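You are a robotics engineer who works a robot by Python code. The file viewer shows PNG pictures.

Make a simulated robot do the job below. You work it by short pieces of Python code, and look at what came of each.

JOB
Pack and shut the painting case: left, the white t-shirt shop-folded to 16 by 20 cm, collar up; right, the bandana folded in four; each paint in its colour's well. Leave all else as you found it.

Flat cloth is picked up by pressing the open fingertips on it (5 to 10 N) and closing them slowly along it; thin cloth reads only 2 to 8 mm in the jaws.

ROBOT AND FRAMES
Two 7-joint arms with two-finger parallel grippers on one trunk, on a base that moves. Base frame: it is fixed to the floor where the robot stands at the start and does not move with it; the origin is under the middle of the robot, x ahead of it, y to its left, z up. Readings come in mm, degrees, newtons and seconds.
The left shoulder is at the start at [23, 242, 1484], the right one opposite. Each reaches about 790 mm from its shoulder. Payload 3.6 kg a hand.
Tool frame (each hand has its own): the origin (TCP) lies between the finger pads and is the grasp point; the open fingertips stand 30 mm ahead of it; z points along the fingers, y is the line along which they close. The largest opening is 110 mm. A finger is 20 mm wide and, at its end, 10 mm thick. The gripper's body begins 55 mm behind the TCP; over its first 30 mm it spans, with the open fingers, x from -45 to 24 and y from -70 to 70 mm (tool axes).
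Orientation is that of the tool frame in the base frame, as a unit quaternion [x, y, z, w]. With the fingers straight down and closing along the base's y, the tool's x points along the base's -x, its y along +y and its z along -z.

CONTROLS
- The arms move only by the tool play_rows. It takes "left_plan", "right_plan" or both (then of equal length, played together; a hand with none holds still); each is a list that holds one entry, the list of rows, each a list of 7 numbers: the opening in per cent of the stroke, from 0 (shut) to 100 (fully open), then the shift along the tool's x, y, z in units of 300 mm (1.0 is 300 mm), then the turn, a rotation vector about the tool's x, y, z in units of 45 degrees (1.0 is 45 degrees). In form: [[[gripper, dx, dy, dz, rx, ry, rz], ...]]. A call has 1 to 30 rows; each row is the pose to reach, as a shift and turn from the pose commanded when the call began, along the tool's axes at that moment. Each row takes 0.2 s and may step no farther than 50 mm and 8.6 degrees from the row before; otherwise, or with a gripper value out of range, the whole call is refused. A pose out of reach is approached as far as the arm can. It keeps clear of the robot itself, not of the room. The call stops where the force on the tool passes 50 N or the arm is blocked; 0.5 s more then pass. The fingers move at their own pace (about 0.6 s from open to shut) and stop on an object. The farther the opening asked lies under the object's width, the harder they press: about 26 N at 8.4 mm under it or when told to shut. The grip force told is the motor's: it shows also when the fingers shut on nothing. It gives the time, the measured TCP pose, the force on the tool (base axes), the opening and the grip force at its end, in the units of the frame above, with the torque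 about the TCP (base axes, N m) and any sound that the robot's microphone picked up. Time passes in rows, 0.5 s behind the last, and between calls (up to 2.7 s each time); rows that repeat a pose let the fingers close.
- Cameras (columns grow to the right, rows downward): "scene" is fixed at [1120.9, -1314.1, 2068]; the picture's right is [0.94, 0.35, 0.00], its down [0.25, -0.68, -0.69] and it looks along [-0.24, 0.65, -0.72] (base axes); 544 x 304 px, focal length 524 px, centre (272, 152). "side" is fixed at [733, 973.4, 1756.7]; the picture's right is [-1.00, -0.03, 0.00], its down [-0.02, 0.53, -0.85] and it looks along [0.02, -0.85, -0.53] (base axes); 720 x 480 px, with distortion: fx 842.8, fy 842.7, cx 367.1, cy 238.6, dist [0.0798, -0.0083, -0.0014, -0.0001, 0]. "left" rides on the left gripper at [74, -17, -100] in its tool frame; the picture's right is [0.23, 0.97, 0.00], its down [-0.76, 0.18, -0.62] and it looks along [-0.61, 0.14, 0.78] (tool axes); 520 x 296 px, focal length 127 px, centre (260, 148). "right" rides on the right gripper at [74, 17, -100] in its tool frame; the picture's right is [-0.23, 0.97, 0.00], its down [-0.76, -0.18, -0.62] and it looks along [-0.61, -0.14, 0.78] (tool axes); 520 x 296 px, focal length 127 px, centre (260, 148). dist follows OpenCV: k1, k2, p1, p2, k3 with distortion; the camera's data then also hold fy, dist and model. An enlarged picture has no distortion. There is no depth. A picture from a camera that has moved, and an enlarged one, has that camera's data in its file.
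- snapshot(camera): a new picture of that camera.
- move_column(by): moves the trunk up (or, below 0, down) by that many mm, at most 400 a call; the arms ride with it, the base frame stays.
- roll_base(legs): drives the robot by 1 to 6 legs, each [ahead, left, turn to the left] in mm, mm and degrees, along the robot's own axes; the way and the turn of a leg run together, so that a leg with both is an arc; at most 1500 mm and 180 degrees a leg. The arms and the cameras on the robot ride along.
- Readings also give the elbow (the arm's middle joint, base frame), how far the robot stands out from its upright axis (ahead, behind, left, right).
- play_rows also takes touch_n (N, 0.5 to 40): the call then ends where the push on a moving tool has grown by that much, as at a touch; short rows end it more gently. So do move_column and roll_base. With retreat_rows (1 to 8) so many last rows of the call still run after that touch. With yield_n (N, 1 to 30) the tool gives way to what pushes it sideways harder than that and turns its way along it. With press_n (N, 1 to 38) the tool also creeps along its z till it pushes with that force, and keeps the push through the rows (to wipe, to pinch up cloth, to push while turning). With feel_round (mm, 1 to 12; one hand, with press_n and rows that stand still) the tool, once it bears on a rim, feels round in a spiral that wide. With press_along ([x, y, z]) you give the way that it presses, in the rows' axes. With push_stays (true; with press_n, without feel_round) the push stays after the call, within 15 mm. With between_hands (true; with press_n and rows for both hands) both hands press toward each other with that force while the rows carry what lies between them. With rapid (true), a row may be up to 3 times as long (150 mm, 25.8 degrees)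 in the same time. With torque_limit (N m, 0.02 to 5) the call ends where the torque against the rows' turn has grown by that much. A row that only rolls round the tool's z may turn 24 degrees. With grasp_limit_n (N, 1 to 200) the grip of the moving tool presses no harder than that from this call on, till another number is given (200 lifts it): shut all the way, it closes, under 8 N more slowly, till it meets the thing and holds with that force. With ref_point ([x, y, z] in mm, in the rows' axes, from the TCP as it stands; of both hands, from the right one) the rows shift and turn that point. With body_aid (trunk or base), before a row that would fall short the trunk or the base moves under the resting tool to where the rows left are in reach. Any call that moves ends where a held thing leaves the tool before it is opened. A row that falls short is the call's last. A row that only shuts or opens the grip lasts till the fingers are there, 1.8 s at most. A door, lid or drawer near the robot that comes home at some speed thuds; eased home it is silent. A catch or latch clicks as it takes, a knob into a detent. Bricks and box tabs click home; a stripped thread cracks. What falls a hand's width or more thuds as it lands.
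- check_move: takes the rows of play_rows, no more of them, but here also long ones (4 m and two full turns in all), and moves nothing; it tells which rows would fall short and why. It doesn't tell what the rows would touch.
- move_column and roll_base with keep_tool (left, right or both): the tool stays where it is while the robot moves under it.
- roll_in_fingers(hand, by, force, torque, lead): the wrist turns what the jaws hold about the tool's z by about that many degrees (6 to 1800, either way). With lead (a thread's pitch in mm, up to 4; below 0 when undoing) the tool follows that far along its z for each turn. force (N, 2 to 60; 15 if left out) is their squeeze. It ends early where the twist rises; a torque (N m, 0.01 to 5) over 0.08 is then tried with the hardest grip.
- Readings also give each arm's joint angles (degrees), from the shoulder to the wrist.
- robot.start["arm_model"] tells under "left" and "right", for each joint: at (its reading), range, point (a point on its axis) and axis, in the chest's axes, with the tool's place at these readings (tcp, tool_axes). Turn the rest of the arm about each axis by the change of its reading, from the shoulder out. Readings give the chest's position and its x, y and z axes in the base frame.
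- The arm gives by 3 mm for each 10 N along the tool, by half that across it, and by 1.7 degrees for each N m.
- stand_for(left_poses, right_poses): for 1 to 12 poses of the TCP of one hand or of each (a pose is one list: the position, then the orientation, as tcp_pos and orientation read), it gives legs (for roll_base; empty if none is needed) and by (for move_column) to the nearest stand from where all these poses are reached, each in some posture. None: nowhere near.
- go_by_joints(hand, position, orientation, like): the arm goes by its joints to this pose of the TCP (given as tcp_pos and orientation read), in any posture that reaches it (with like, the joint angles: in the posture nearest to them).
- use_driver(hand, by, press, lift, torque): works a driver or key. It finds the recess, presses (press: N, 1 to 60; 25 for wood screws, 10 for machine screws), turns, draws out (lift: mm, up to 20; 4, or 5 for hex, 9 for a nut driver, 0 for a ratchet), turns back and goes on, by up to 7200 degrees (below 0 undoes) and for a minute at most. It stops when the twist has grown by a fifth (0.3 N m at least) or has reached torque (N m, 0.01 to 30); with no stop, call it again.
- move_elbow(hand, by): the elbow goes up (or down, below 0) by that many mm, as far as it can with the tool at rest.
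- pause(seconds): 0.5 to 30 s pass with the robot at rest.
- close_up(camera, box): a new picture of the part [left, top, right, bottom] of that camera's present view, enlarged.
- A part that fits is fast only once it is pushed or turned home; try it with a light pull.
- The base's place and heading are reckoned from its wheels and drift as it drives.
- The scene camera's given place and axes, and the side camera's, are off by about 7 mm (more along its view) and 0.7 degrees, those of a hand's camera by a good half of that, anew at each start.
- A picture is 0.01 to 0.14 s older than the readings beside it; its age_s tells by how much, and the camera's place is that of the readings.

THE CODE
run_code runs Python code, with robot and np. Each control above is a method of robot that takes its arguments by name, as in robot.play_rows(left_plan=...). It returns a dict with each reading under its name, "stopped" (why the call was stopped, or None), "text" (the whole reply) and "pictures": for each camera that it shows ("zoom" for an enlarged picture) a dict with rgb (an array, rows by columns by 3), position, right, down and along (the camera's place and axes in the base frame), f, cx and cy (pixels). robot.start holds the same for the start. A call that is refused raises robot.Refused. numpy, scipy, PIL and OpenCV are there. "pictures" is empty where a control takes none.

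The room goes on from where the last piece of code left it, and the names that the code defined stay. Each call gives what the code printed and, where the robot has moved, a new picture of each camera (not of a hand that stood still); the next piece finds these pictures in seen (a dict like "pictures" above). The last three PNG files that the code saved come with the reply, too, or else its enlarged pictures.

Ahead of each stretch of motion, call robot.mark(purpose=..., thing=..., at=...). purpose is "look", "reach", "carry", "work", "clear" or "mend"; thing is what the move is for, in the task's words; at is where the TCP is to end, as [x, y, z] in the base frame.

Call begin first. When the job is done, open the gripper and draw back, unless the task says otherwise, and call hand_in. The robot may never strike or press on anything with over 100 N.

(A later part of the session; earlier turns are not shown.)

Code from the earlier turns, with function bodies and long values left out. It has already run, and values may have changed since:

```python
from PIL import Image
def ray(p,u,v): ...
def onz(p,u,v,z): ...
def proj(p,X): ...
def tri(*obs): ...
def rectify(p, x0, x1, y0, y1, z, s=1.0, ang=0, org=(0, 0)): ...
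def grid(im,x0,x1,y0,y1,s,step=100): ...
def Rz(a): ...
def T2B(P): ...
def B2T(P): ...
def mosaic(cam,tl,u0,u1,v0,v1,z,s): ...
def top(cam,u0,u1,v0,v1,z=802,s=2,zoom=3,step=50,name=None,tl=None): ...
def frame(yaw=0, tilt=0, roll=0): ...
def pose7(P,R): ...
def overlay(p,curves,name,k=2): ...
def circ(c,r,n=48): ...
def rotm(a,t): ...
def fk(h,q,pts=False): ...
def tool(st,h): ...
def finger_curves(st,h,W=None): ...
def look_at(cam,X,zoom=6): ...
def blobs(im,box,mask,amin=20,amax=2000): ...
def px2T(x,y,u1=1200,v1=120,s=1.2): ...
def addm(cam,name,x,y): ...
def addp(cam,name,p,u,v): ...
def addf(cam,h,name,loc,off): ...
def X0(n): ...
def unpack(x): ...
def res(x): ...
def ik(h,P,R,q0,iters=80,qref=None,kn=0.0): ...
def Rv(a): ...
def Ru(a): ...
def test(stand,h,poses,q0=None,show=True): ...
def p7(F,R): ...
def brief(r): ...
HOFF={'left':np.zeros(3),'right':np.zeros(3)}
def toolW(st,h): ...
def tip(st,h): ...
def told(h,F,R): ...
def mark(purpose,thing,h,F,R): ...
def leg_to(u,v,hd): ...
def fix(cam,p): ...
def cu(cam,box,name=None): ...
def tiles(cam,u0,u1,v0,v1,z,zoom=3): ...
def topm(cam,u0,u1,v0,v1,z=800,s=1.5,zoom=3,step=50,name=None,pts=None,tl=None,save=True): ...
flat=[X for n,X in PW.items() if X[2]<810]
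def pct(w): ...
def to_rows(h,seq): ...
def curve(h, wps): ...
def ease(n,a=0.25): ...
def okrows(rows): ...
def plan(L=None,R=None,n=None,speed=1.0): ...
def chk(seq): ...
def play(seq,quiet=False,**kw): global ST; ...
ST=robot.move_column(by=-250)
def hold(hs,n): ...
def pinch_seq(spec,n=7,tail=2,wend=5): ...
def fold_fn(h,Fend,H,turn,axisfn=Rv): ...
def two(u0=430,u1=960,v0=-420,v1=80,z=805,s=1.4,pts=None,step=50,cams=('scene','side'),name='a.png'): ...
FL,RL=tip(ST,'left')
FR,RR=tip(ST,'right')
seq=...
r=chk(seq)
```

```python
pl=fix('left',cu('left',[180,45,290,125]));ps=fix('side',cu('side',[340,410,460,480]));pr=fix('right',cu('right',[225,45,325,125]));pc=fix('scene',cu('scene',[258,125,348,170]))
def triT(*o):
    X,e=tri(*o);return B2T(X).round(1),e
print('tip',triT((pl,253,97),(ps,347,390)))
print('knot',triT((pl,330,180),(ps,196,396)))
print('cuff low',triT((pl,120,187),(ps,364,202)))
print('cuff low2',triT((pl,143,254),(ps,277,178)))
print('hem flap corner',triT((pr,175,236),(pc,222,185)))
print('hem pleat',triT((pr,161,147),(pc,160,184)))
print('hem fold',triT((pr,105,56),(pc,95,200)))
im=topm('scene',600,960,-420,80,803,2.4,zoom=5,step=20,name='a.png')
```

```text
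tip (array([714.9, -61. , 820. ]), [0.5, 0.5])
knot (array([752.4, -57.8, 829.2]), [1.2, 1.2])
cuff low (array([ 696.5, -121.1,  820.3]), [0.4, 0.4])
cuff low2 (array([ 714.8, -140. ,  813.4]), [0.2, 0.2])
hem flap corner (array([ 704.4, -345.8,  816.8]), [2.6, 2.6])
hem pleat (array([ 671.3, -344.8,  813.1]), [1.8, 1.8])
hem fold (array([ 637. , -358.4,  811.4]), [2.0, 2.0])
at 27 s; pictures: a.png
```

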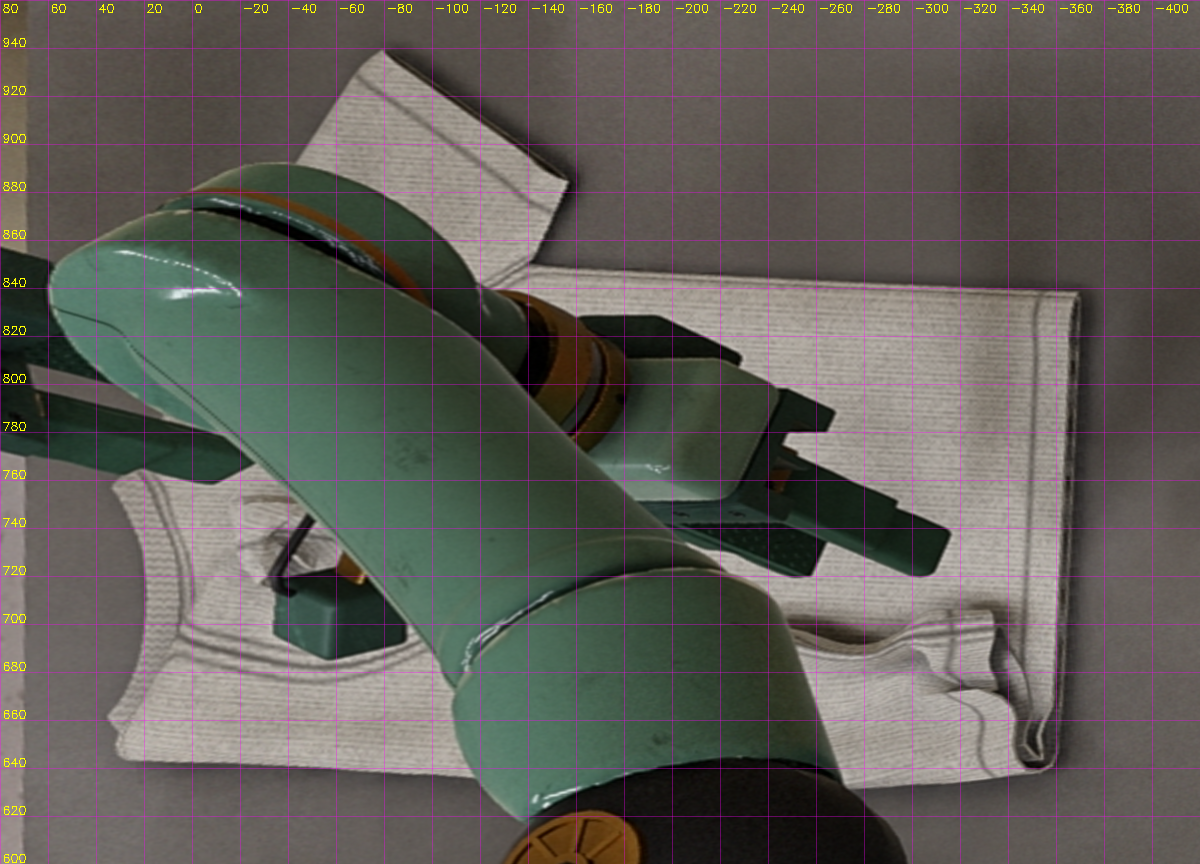

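```python
two(u0=660,u1=790,v0=-160,v1=-10,z=821,s=4.5,step=10,cams=('left','side'),name='a.png')
print(ST['chest position'],B2T(ST['chest position']))
```

```text
[370.8, -182.8, 1233.6] [ 318.80163407 -263.19954049 1233.6       ]
at 27 s; pictures: a.png
```

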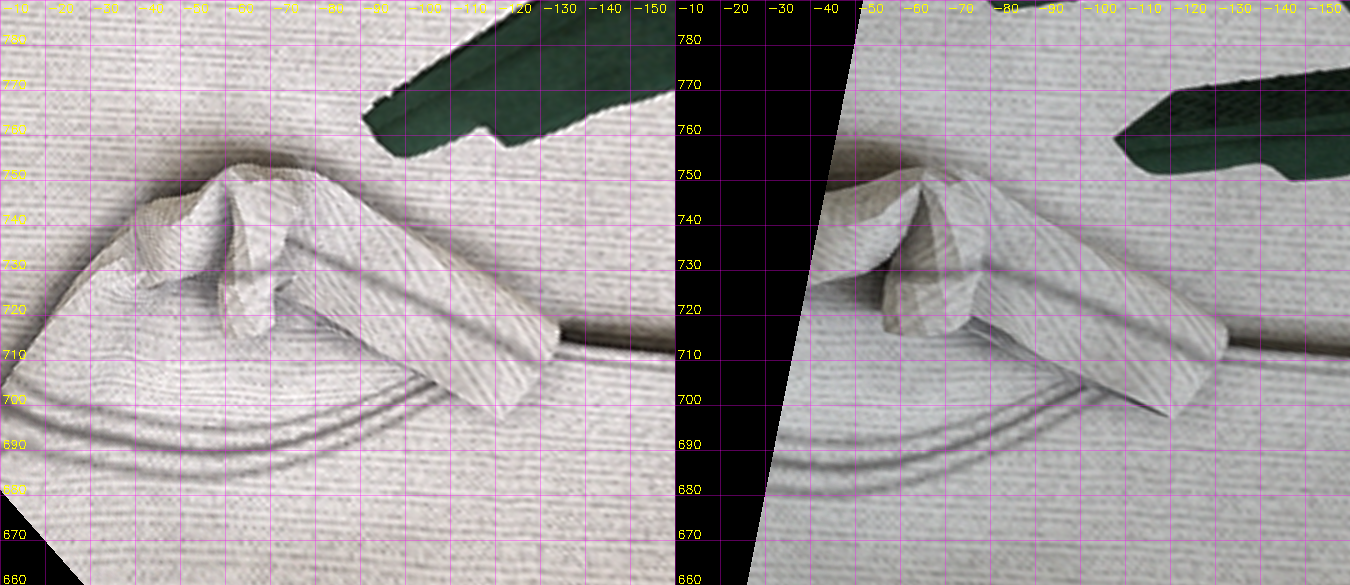

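```python
Rg=frame(0,30);gT=np.array([719,-65,816.])
zt_=B2T(Rg[:,2])
seq=plan(L=[(28,[735,-68,858],Rv(12)@frame(-20)),(28,gT-zt_*28,Rg),(28,gT,Rg)],R=[(26,[826,-346,860],frame(0))])
r=chk(seq)
if 'every row' in r['text']:
    mark('mend','white t-shirt','left',gT,Rg);play(seq)
    p=cu('left',[200,85,320,165]);p=cu('side',[340,410,460,480]);p=cu('scene',[262,72,352,122])
```

```text
12 rows: every row is in reach
t 30.3 stopped: None base [334.0, -194.3, 13.3] chest [370.7, -183.0, 1233.6]
  left tip [718.4 -65.  816.5] z-axis [ 0.5   0.   -0.87] F [-0.4, 0.3, 1.6] w 27.3 grip 0.0 q [47, 49, -79, 120, 46, -89, 103] elb [490.0, 195.0, 1063.0]
  right tip [ 825.6 -346.1  860.4] z-axis [-0.  0. -1.] F [-0.3, -0.1, 0.0] w 26.2 grip 0.1 q [75, 13, -82, 66, 102, -101, 83] elb [629.0, -550.0, 1124.0]
  >> left joints allow a turn about the tool's z of: [310.0, -130.0] | right joints allow a turn about the tool's z of: [90.0, -250.0]
at 30 s; pictures: scene, right, left, side, 196_zoom.png, 197_zoom.png, 198_zoom.png
```

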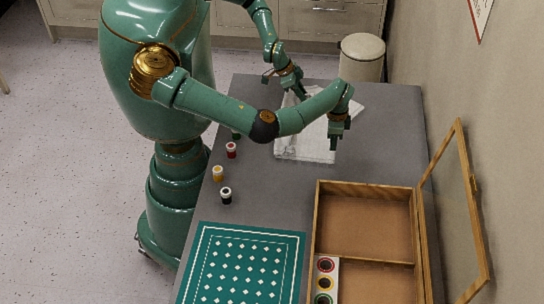

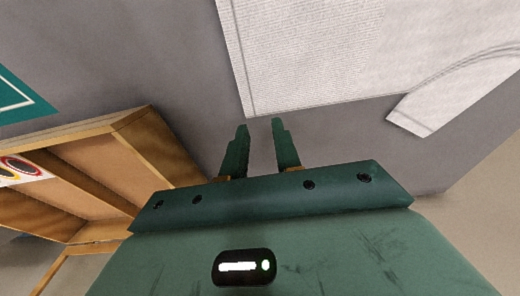

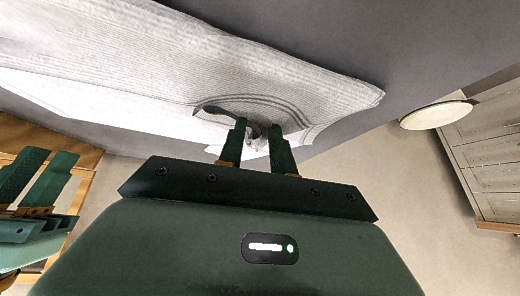

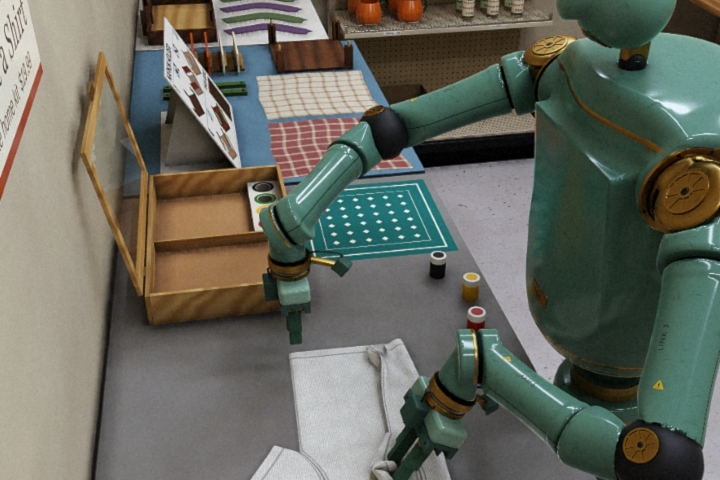

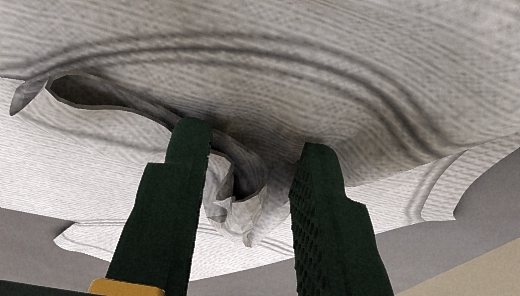

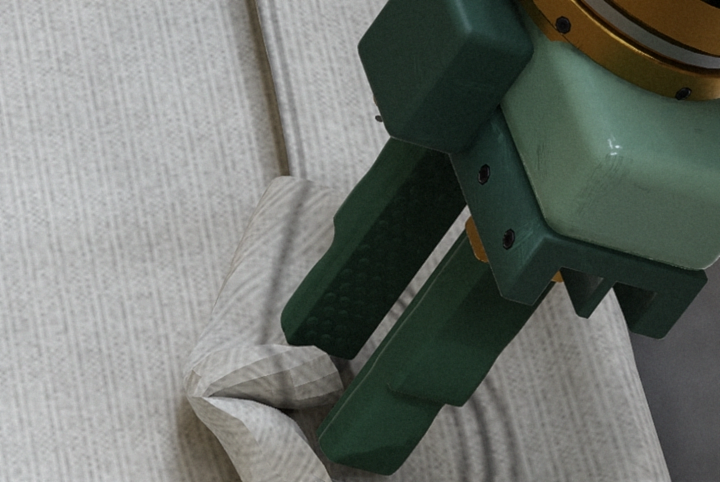

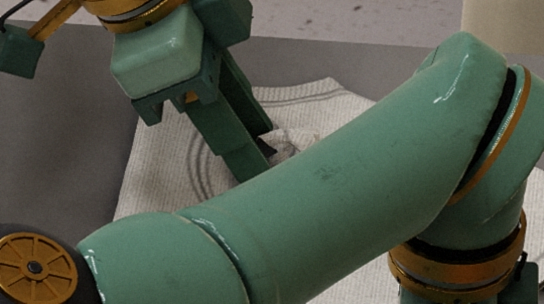

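```python
F,R=tip(ST,'left')
mark('mend','white t-shirt','left',[757,-73,816],frame(0,-25))
play({'left':[(14,F+[0,-1.5,0],R),(0,F+[0,-3,0],R),(0,F+[0,-3,0],R)]})
if ST['left_gripper_width']>1.5:
    seq=plan(L=[(0,[705,-67,860],frame(0,24)),(0,[672,-64,908],frame(0,14)),(0,[638,-63,928],frame(0,4))],n=9);play(seq)
    p=cu('side',[290,300,560,480]);p=cu('scene',[230,40,380,170]);p=cu('right',[260,0,520,148])
```

```text
t 31.1 stopped: None base [334.0, -194.3, 13.3] chest [370.8, -183.0, 1233.6]
  left tip [718.5 -68.7 815.9] z-axis [ 0.5   0.   -0.87] F [-0.1, 0.7, 1.5] w 1.8 grip 25.2 q [47, 48, -78, 120, 46, -90, 104] elb [492.0, 192.0, 1061.0]
  right tip [ 825.5 -346.3  860.3] z-axis [-0.  0. -1.] F [-0.2, -0.1, -0.1] w 26.2 grip 0.1 q [75, 13, -82, 66, 102, -101, 83] elb [629.0, -550.0, 1124.0]
  >> left joints allow a turn about the tool's z of: [310.0, -130.0]
t 33.4 stopped: None base [334.0, -194.3, 13.3] chest [370.8, -183.0, 1233.6]
  left tip [638.2 -62.4 928.2] z-axis [ 0.06  0.   -1.  ] F [0.2, 0.2, 0.1] w 1.8 grip 26.5 q [67, 53, -75, 133, 106, -116, 115] elb [526.0, 210.0, 1134.0]
  right tip [ 825.6 -346.2  860.2] z-axis [-0.  0. -1.] F [-0.1, 0.0, -0.1] w 26.2 grip 0.0 q [75, 13, -82, 66, 102, -101, 83] elb [629.0, -550.0, 1124.0]
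  >> left joints allow a turn about the tool's z of: [300.0, -60.0]
at 33 s; pictures: scene, left, side, 202_zoom.png, 203_zoom.png, 204_zoom.png
```

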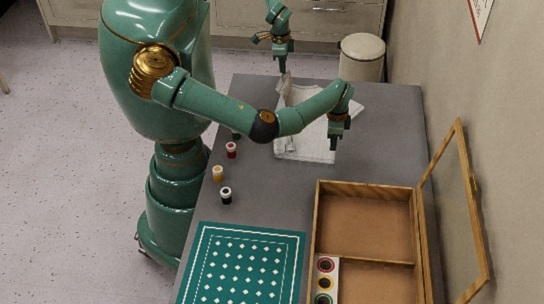

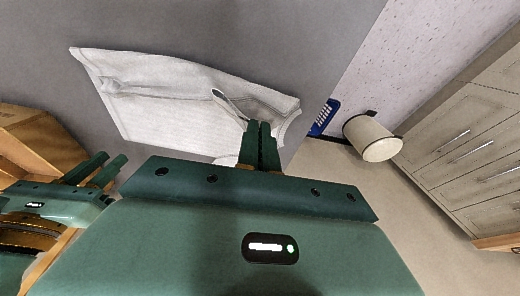

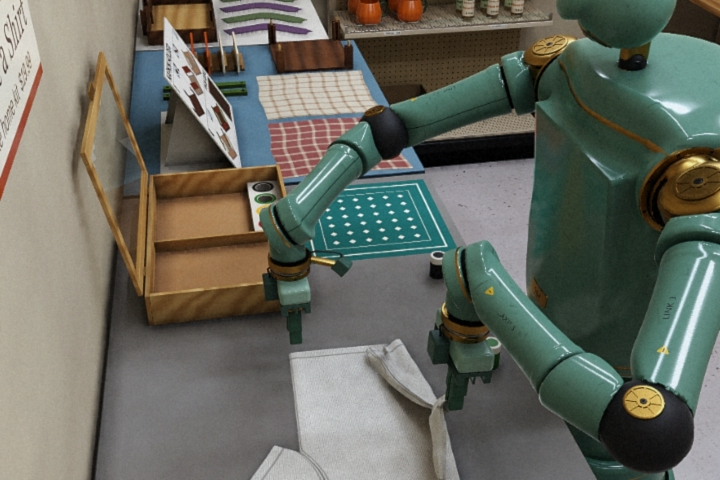

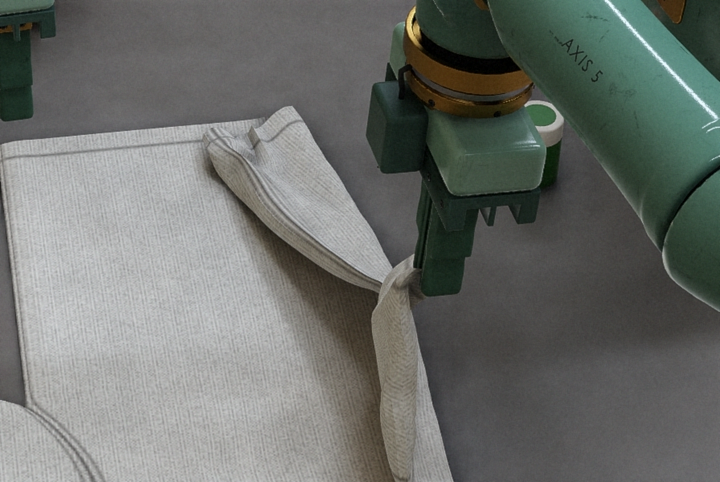

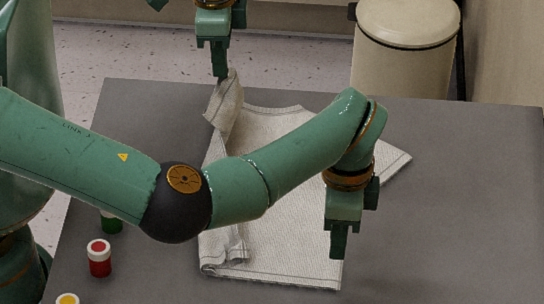

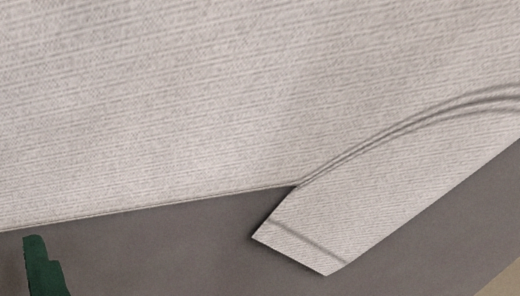

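```python
two(u0=560,u1=860,z=806,s=1.5,cams=('left','side'),name='a.png',step=20)
pl=fix('left',cu('left',[180,55,320,155]));Image.fromarray(pl['rgb']).resize((1040,592),Image.BICUBIC).save('b.png')
pc=fix('scene',cu('scene',[245,58,335,118]));Image.fromarray(pc['rgb']).resize((1088,608),Image.BICUBIC).save('c.png')
```

```text
at 33 s; pictures: a.png, b.png, c.png
```

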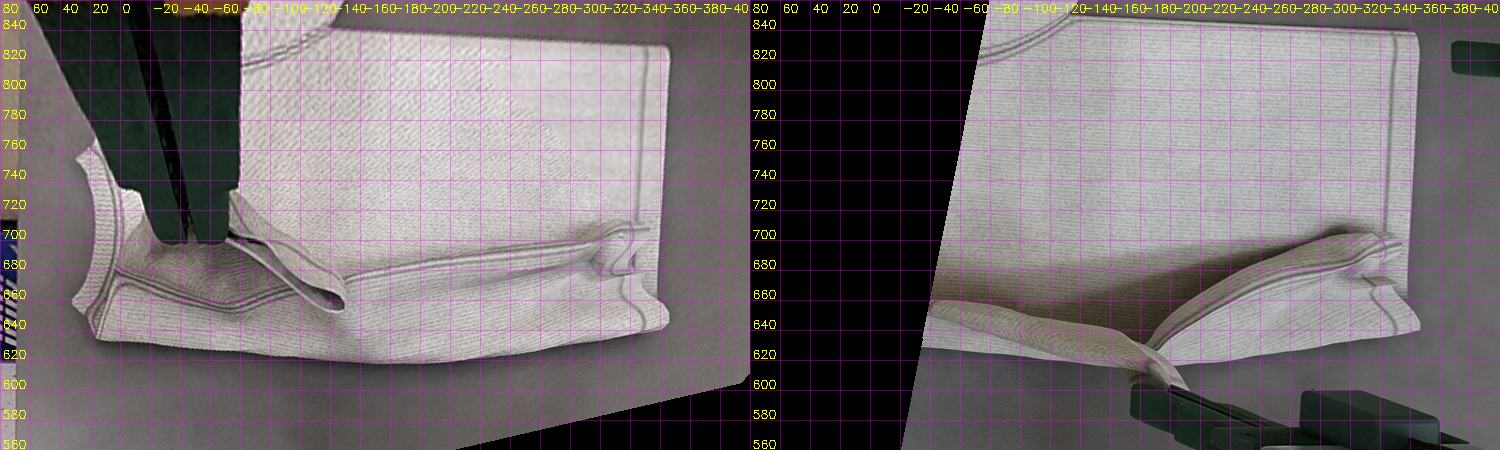

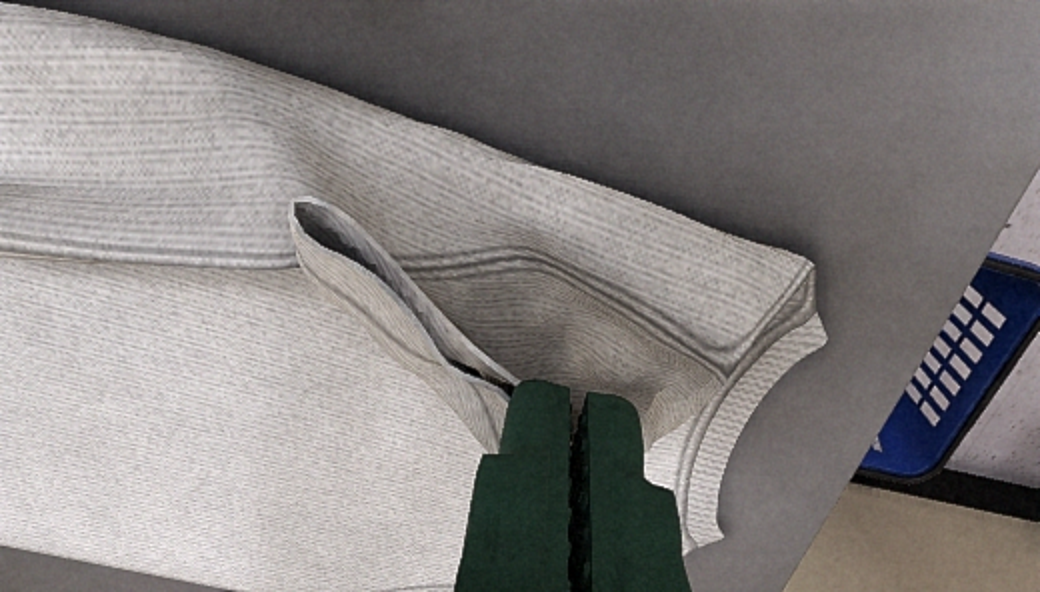

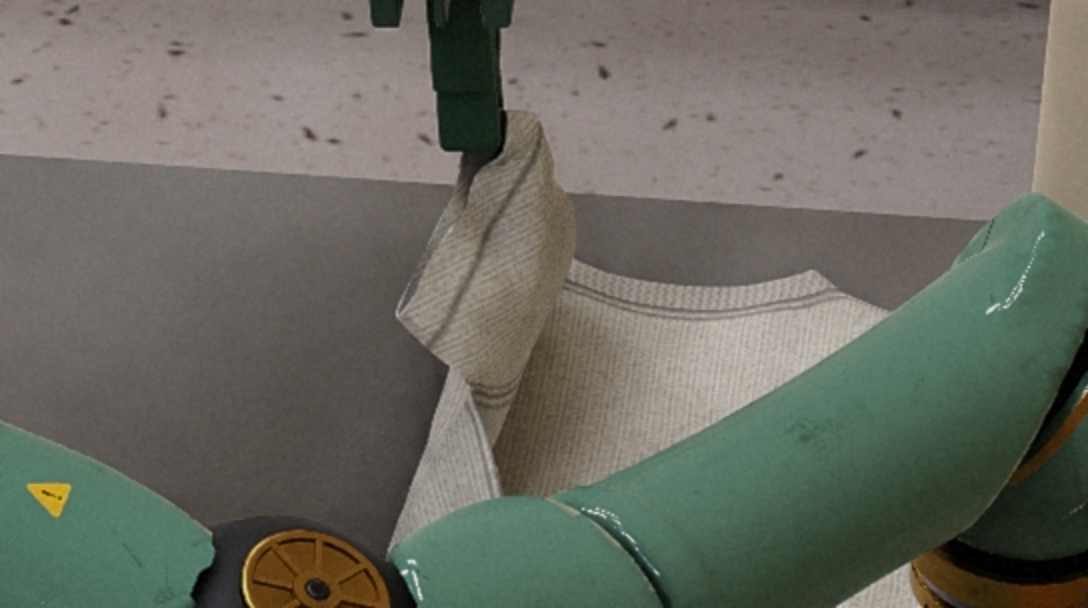

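```python
seq=plan(L=[(0,[685,-67,908],frame(0,-14)),(0,[725,-71,866],frame(0,-28)),(0,[750,-73,822],frame(0,-36))],n=10)
r=chk(seq)
if 'every row' in r['text']:
    play(seq)
    two(u0=560,u1=860,z=806,s=1.5,cams=('left','side'),name='a.png',step=20)
    pl=fix('left',cu('left',[180,55,320,155]));Image.fromarray(pl['rgb']).resize((1040,592),Image.BICUBIC).save('b.png')
```

```text
10 rows: every row is in reach
t 36.0 stopped: None base [334.0, -194.3, 13.3] chest [370.8, -183.0, 1233.6]
  left tip [751.  -72.7 822.7] z-axis [-0.58 -0.   -0.81] F [0.6, -0.7, -1.4] w 1.8 grip 25.5 q [70, 14, -80, 39, 135, -132, 74] elb [619.0, 23.0, 1099.0]
  right tip [ 825.7 -346.1  860.3] z-axis [-0.  0. -1.] F [-0.2, -0.1, -0.1] w 26.2 grip 0.0 q [75, 13, -82, 66, 102, -101, 83] elb [629.0, -550.0, 1124.0]
  >> left joints allow a turn about the tool's z of: [260.0, -110.0]
at 36 s; pictures: scene, left, side, a.png, b.png
```

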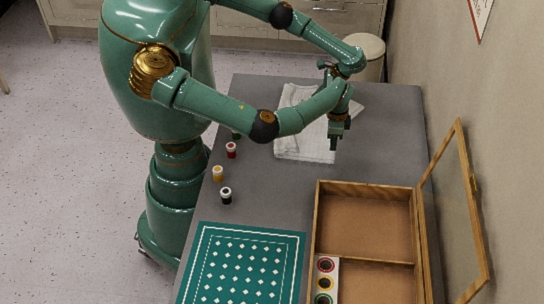

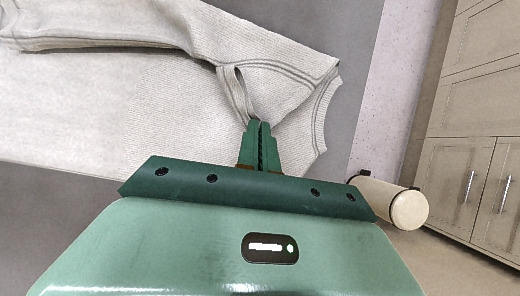

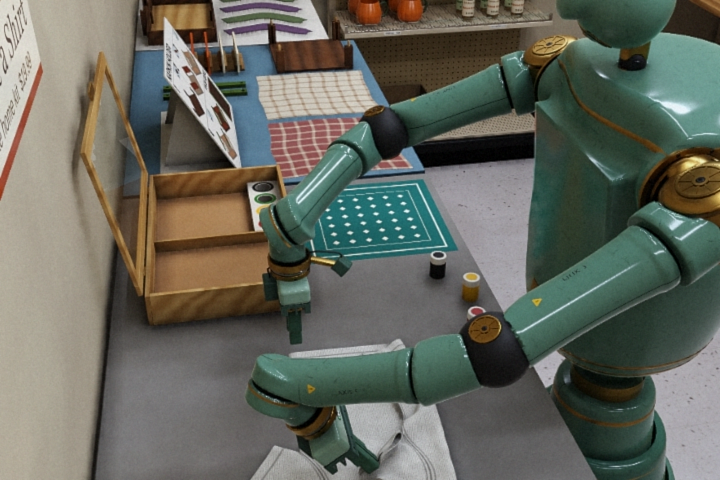

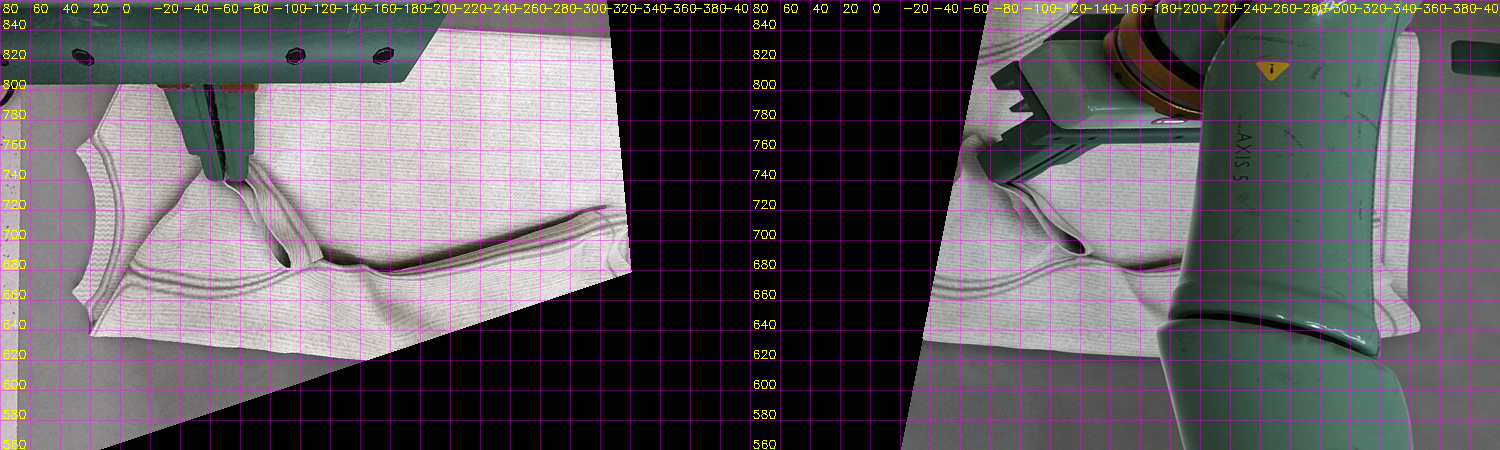

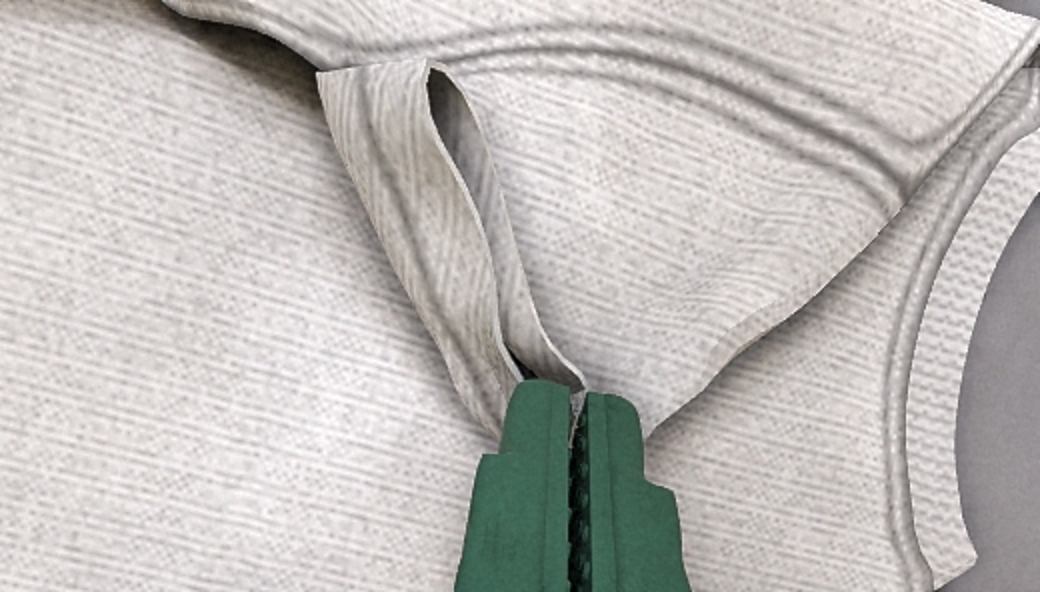

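```python
F,R=tip(ST,'left');R2=Ru(12)@frame(0,-34)
seq={'left':[(0,F+[2,-3,-2],Ru(6)@frame(0,-35)),(0,F+[4,-6,-4],R2),(12,F+[4,-6,-4],R2),(24,F+[5,-8,-3],R2),(24,F+[10,-11,2],R2),(24,F+[20,-14,14],Rv(6)@R2),(24,F+[30,-16,28],Rv(12)@R2),(24,F+[36,-17,36],Rv(16)@R2)]}
r=chk(seq)
if 'every row' in r['text']:
    mark('clear','white t-shirt','left',*seq['left'][-1][1:]);play(seq)
    two(u0=560,u1=860,z=806,s=1.5,cams=('left','side'),name='a.png',step=20)
    pl=fix('left',cu('left',[180,45,320,145]));Image.fromarray(pl['rgb']).resize((1040,592),Image.BICUBIC).save('b.png')
```

```text
8 rows: every row is in reach
t 38.1 stopped: None base [334.0, -194.3, 13.3] chest [370.8, -183.1, 1233.6]
  left tip [787.4 -90.6 859.1] z-axis [-0.31  0.18 -0.93] F [0.8, -0.5, -1.1] w 23.8 grip 0.0 q [76, 17, -85, 60, 122, -124, 92] elb [626.0, 42.0, 1128.0]
  right tip [ 825.6 -346.3  860.1] z-axis [-0.  0. -1.] F [-0.1, 0.0, -0.1] w 26.2 grip 0.1 q [75, 13, -82, 66, 102, -101, 83] elb [629.0, -550.0, 1124.0]
  >> left joints allow a turn about the tool's z of: [280.0, -110.0]
at 38 s; pictures: scene, left, side, a.png, b.png
```

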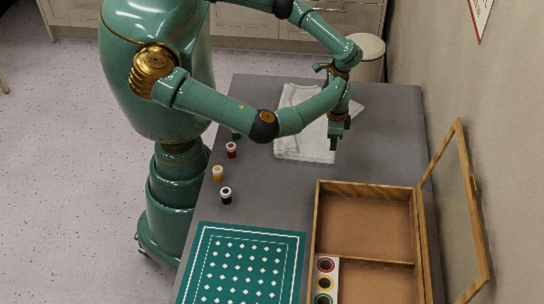

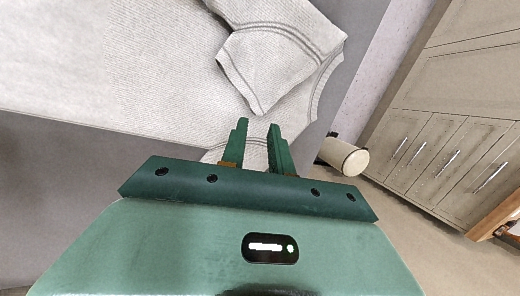

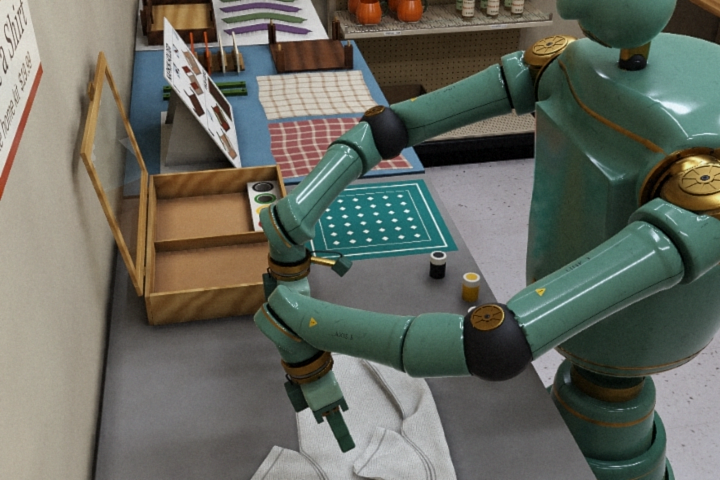

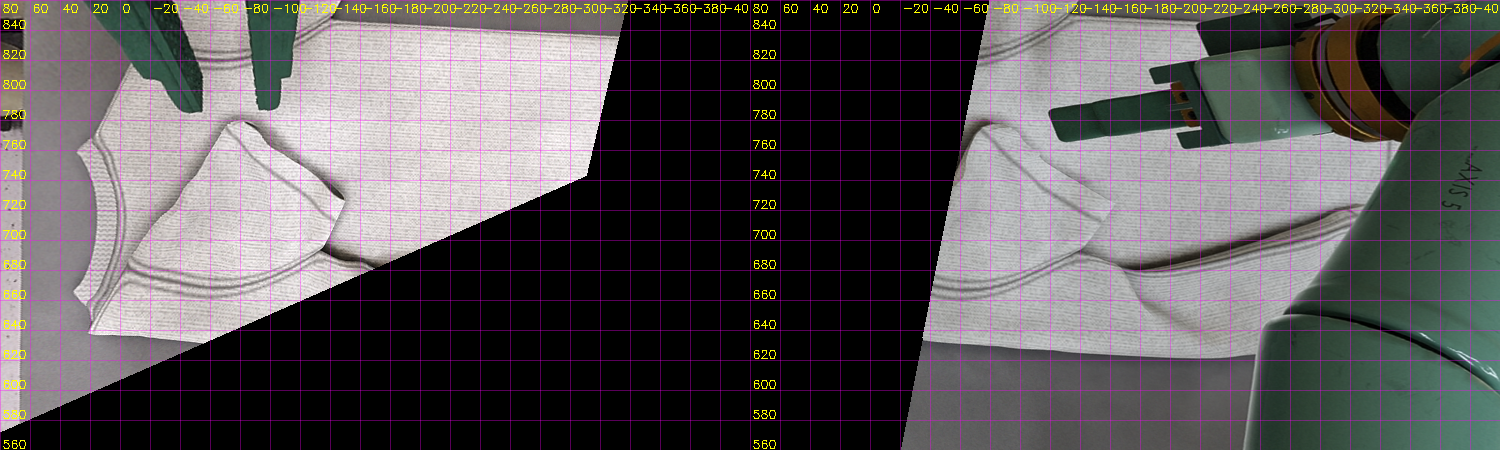

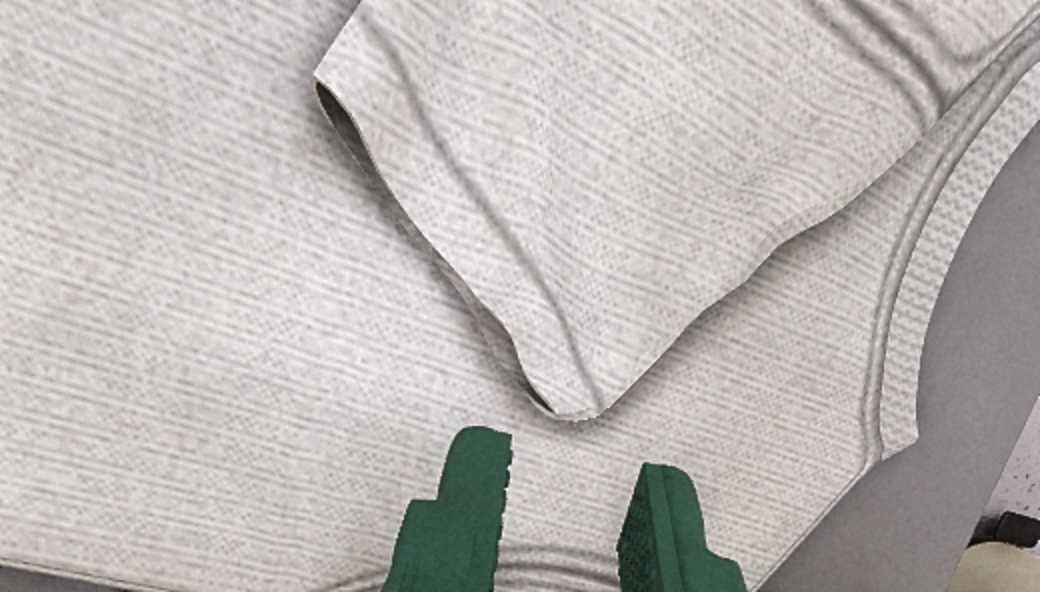

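```python
a=topm('scene',780,960,-200,-20,803,3,zoom=5,step=20,save=False)[2]
b=topm('right',740,920,-440,-260,802,3,zoom=3,step=20,save=False)[2]
c=topm('side',740,920,-440,-260,802,3,zoom=4,step=20,save=False)[2]
Image.fromarray(np.hstack([a,b,c])).save('a.png')
tipF=np.array([939,-79,0.]);lowF=np.array([884,-156,0.]);cd=(tipF-lowF)/np.linalg.norm(tipF-lowF);out=np.array([cd[1],-cd[0],0]);print(cd,out)
yawF=np.degrees(np.arctan2(cd[1],cd[0]))-90
WL=28;gL=tipF-cd*(1+10+WL/2)-out*5;gL[2]=803;RL=frame(yawF,12);print(gL,yawF)
seq=plan(L=[(WL,[870,-95,862],frame(-20,5)),(WL,gL+[0,0,30],RL)]);r=chk(seq)
r=chk({'left':[(WL,gL,RL)]})
```

```text
[0.58123819 0.81373347 0.        ] [ 0.81373347 -0.58123819  0.        ]
[920.4003778  -96.43714581 803.        ] -35.53767779197438
8 rows: every row is in reach
1 rows: every row is in reach
at 38 s; pictures: scene, side, a.png
```

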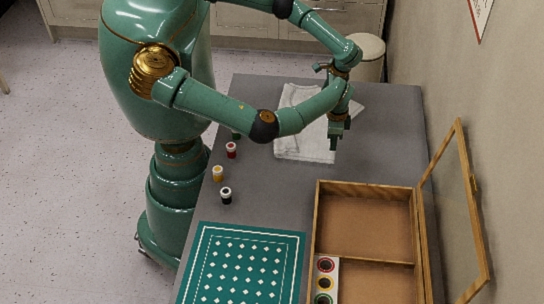

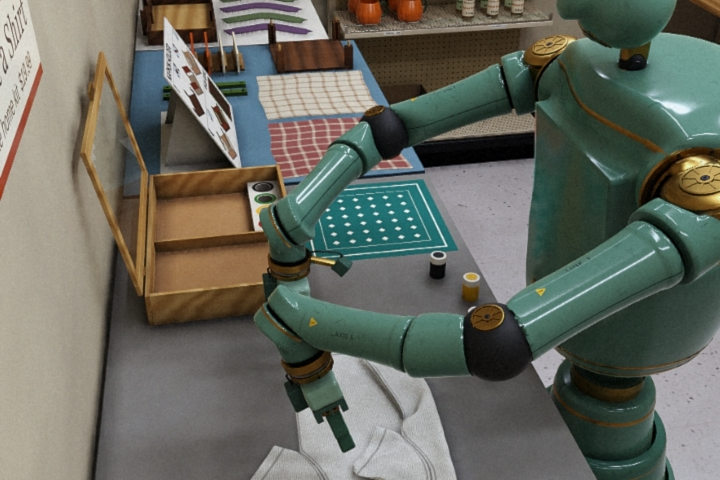

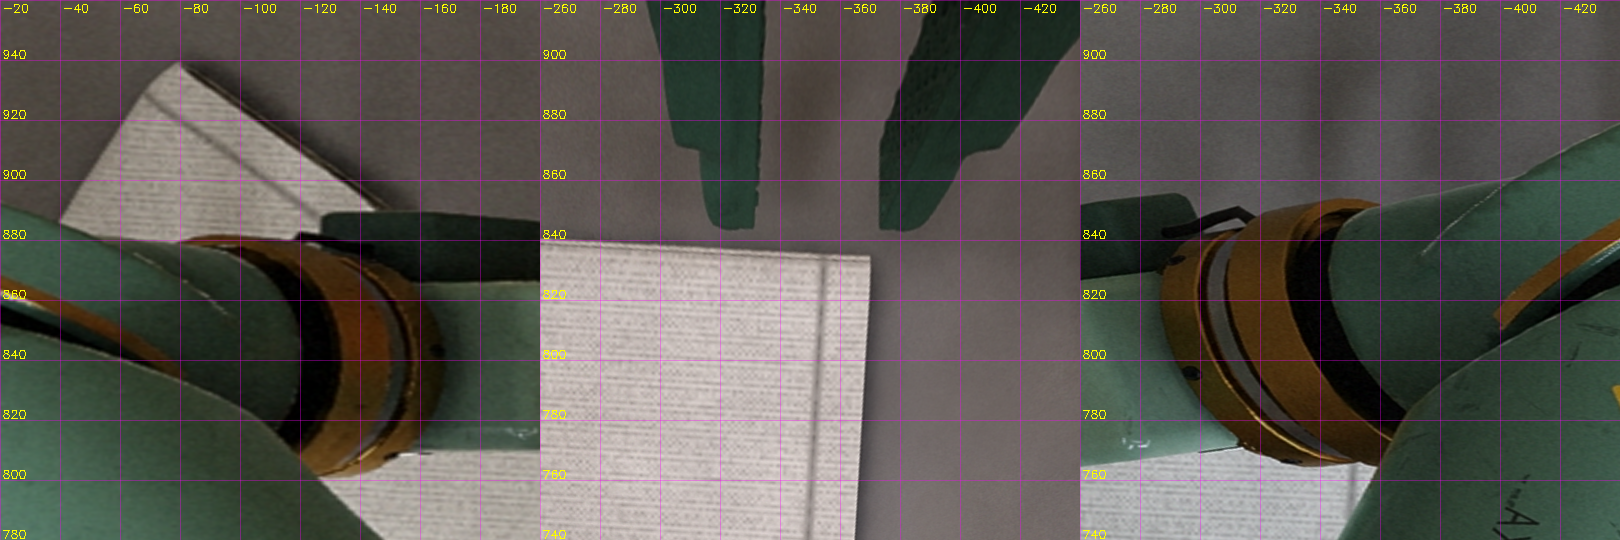

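```python
HOFF['right']=HOFF['right']+T2B([3,0,0])
gL=tipF-cd*(1+10+WL/2)-out*3;gL[2]=803
WR=28;gR=np.array([839-4,-370+1+10+WR/2,803.]);RR=frame(-3)
seq=plan(L=[(WL,[865,-95,858],frame(-20,3)),(WL,gL+[-3,0,26],RL),(WL,gL+[0,0,9],RL)],R=[(WR,gR+[0,0,7],RR)])
mark('reach','white t-shirt','left',gL,RL);play(seq)
p=cu('left',[200,85,320,165]);p=cu('right',[200,85,320,165]);p=cu('side',[240,420,340,480])
```

```text
t 40.7 stopped: None base [334.0, -194.3, 13.3] chest [370.9, -183.2, 1233.6]
  left tip [921.4 -97.  810.8] z-axis [ 0.17 -0.12 -0.98] F [-0.1, 0.2, 0.7] w 26.8 grip 0.1 q [68, 14, -67, 42, 86, -80, 13] elb [617.0, 27.0, 1095.0]
  right tip [ 834.3 -344.9  810.2] z-axis [ 0.  0. -1.] F [0.1, -0.2, 0.1] w 26.2 grip 0.0 q [71, 9, -82, 56, 96, -94, 79] elb [622.0, -527.0, 1101.0]
  >> left joints allow a turn about the tool's z of: [180.0, -160.0] | right joints allow a turn about the tool's z of: [90.0, -250.0]
at 41 s; pictures: scene, right, left, side, 250_zoom.png, 251_zoom.png, 252_zoom.png
```

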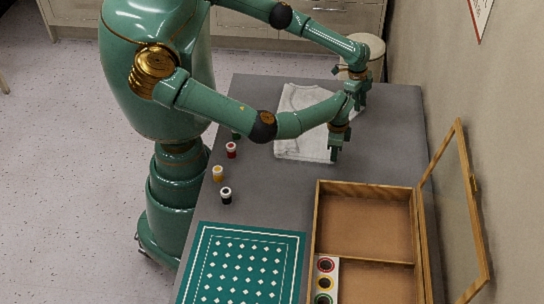

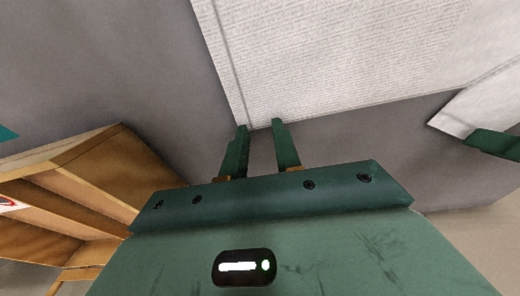

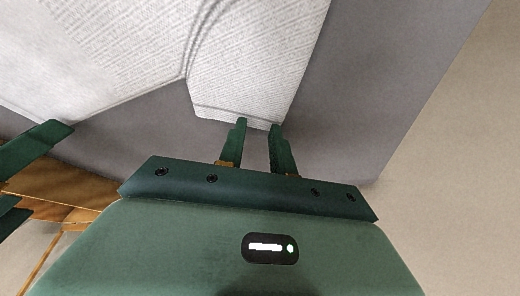

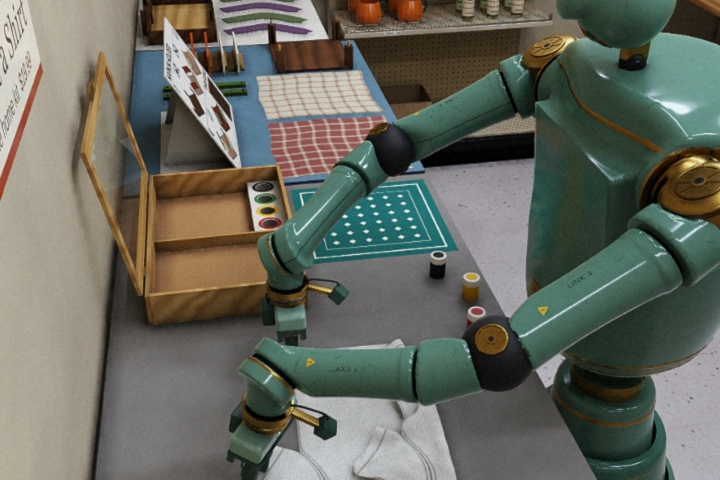

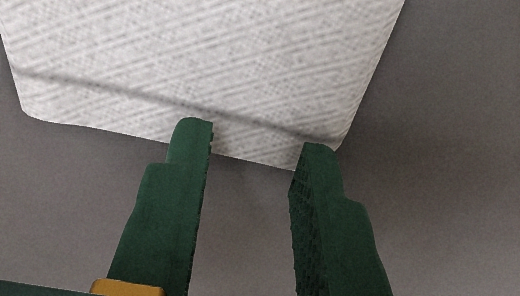

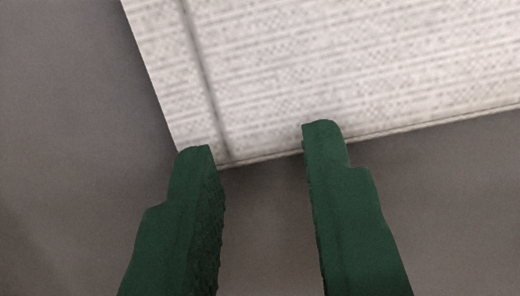

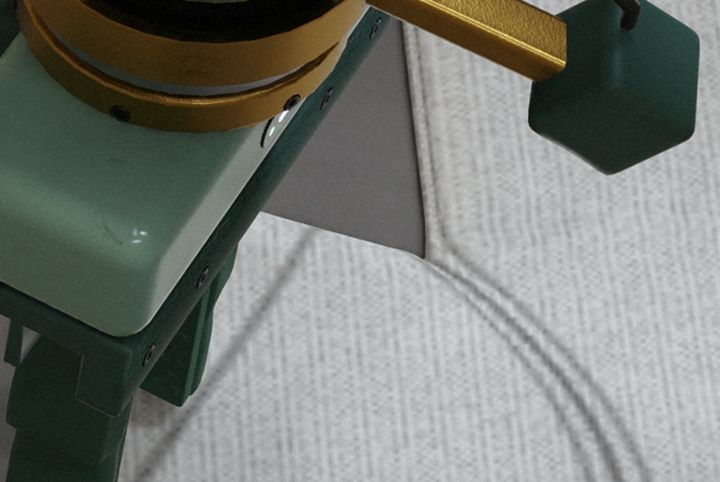

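```python
mark('work','white t-shirt','left',gL,RL)
play(hold(['left','right'],5),press_n=7)
if min(ST['left_contact_force'][2],ST['right_contact_force'][2])>4.5:
    play(pinch_seq({'left':-cd*.5,'right':[0.05,1,0]},n=5,tail=1),press_n=7)
p=cu('left',[200,85,320,165]);p=cu('right',[200,85,320,165]);p=cu('scene',[300,85,390,175])
```

```text
t 41.9 stopped: None base [334.0, -194.3, 13.3] chest [369.6, -183.1, 1234.0]
  left tip [922.7 -97.7 803.8] z-axis [ 0.17 -0.12 -0.98] F [0.4, 1.0, 6.1] w 26.8 grip 0.0 q [68, 12, -67, 39, 85, -79, 10] elb [617.0, 19.0, 1094.0]
  right tip [ 834.6 -345.1  801.2] z-axis [ 0.  0. -1.] F [0.4, -0.5, 7.9] w 26.4 grip 0.4 q [70, 8, -82, 54, 94, -93, 77] elb [620.0, -523.0, 1097.0]
  >> left joints allow a turn about the tool's z of: [180.0, -160.0] | right joints allow a turn about the tool's z of: [90.0, -250.0]
t 43.6 stopped: None base [334.0, -194.3, 13.3] chest [369.4, -183.5, 1233.8]
  left tip [ 920.2 -102.8  803.8] z-axis [ 0.17 -0.12 -0.98] F [0.3, 0.1, 6.0] w 3.3 grip 26.2 q [68, 13, -67, 40, 85, -79, 12] elb [616.0, 20.0, 1093.0]
  right tip [ 834.7 -335.1  801.5] z-axis [ 0. -0. -1.] F [-1.2, -1.1, 8.5] w 3.1 grip 25.7 q [70, 7, -82, 52, 94, -93, 78] elb [619.0, -513.0, 1097.0]
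  >> left joints allow a turn about the tool's z of: [180.0, -160.0] | right joints allow a turn about the tool's z of: [90.0, -250.0]
at 44 s; pictures: scene, right, left, side, 256_zoom.png, 257_zoom.png, 258_zoom.png
```

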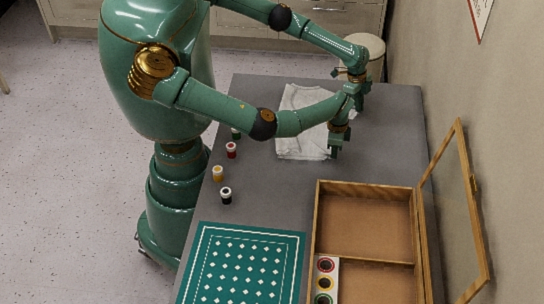

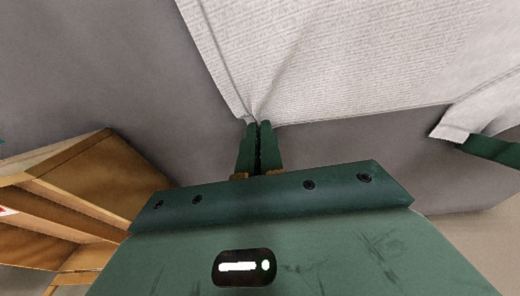

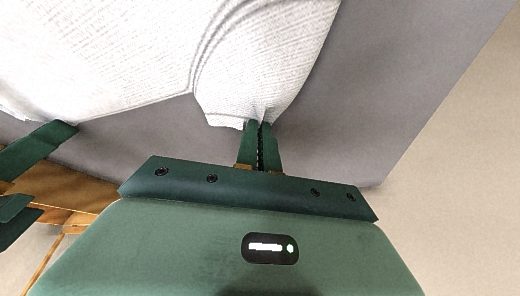

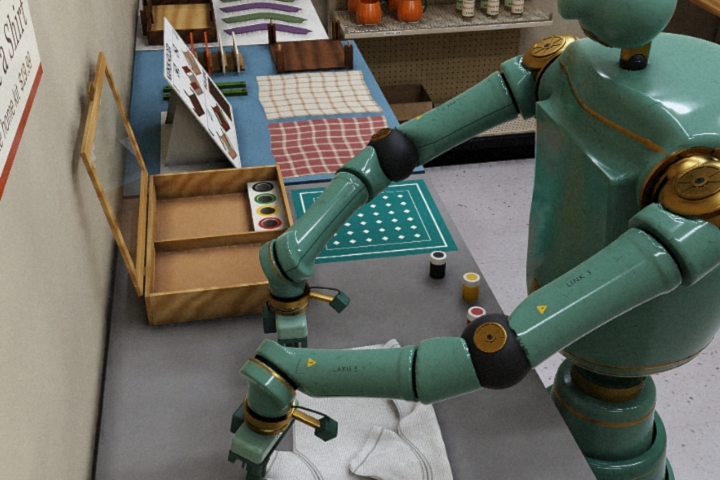

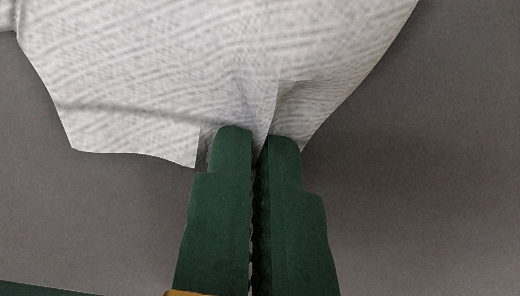

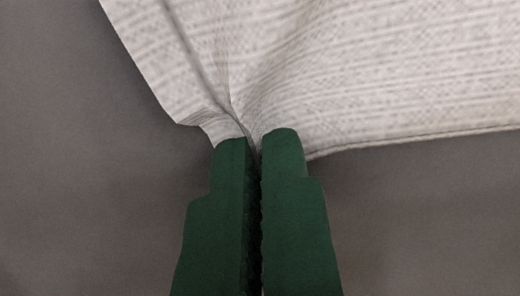

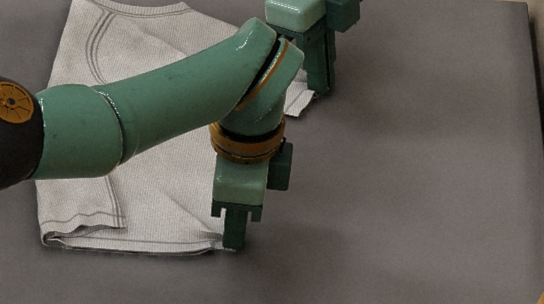

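```python
two(u0=580,u1=960,z=804,s=1.6,step=20,name='a.png')
```

```text
at 44 s; pictures: a.png
```

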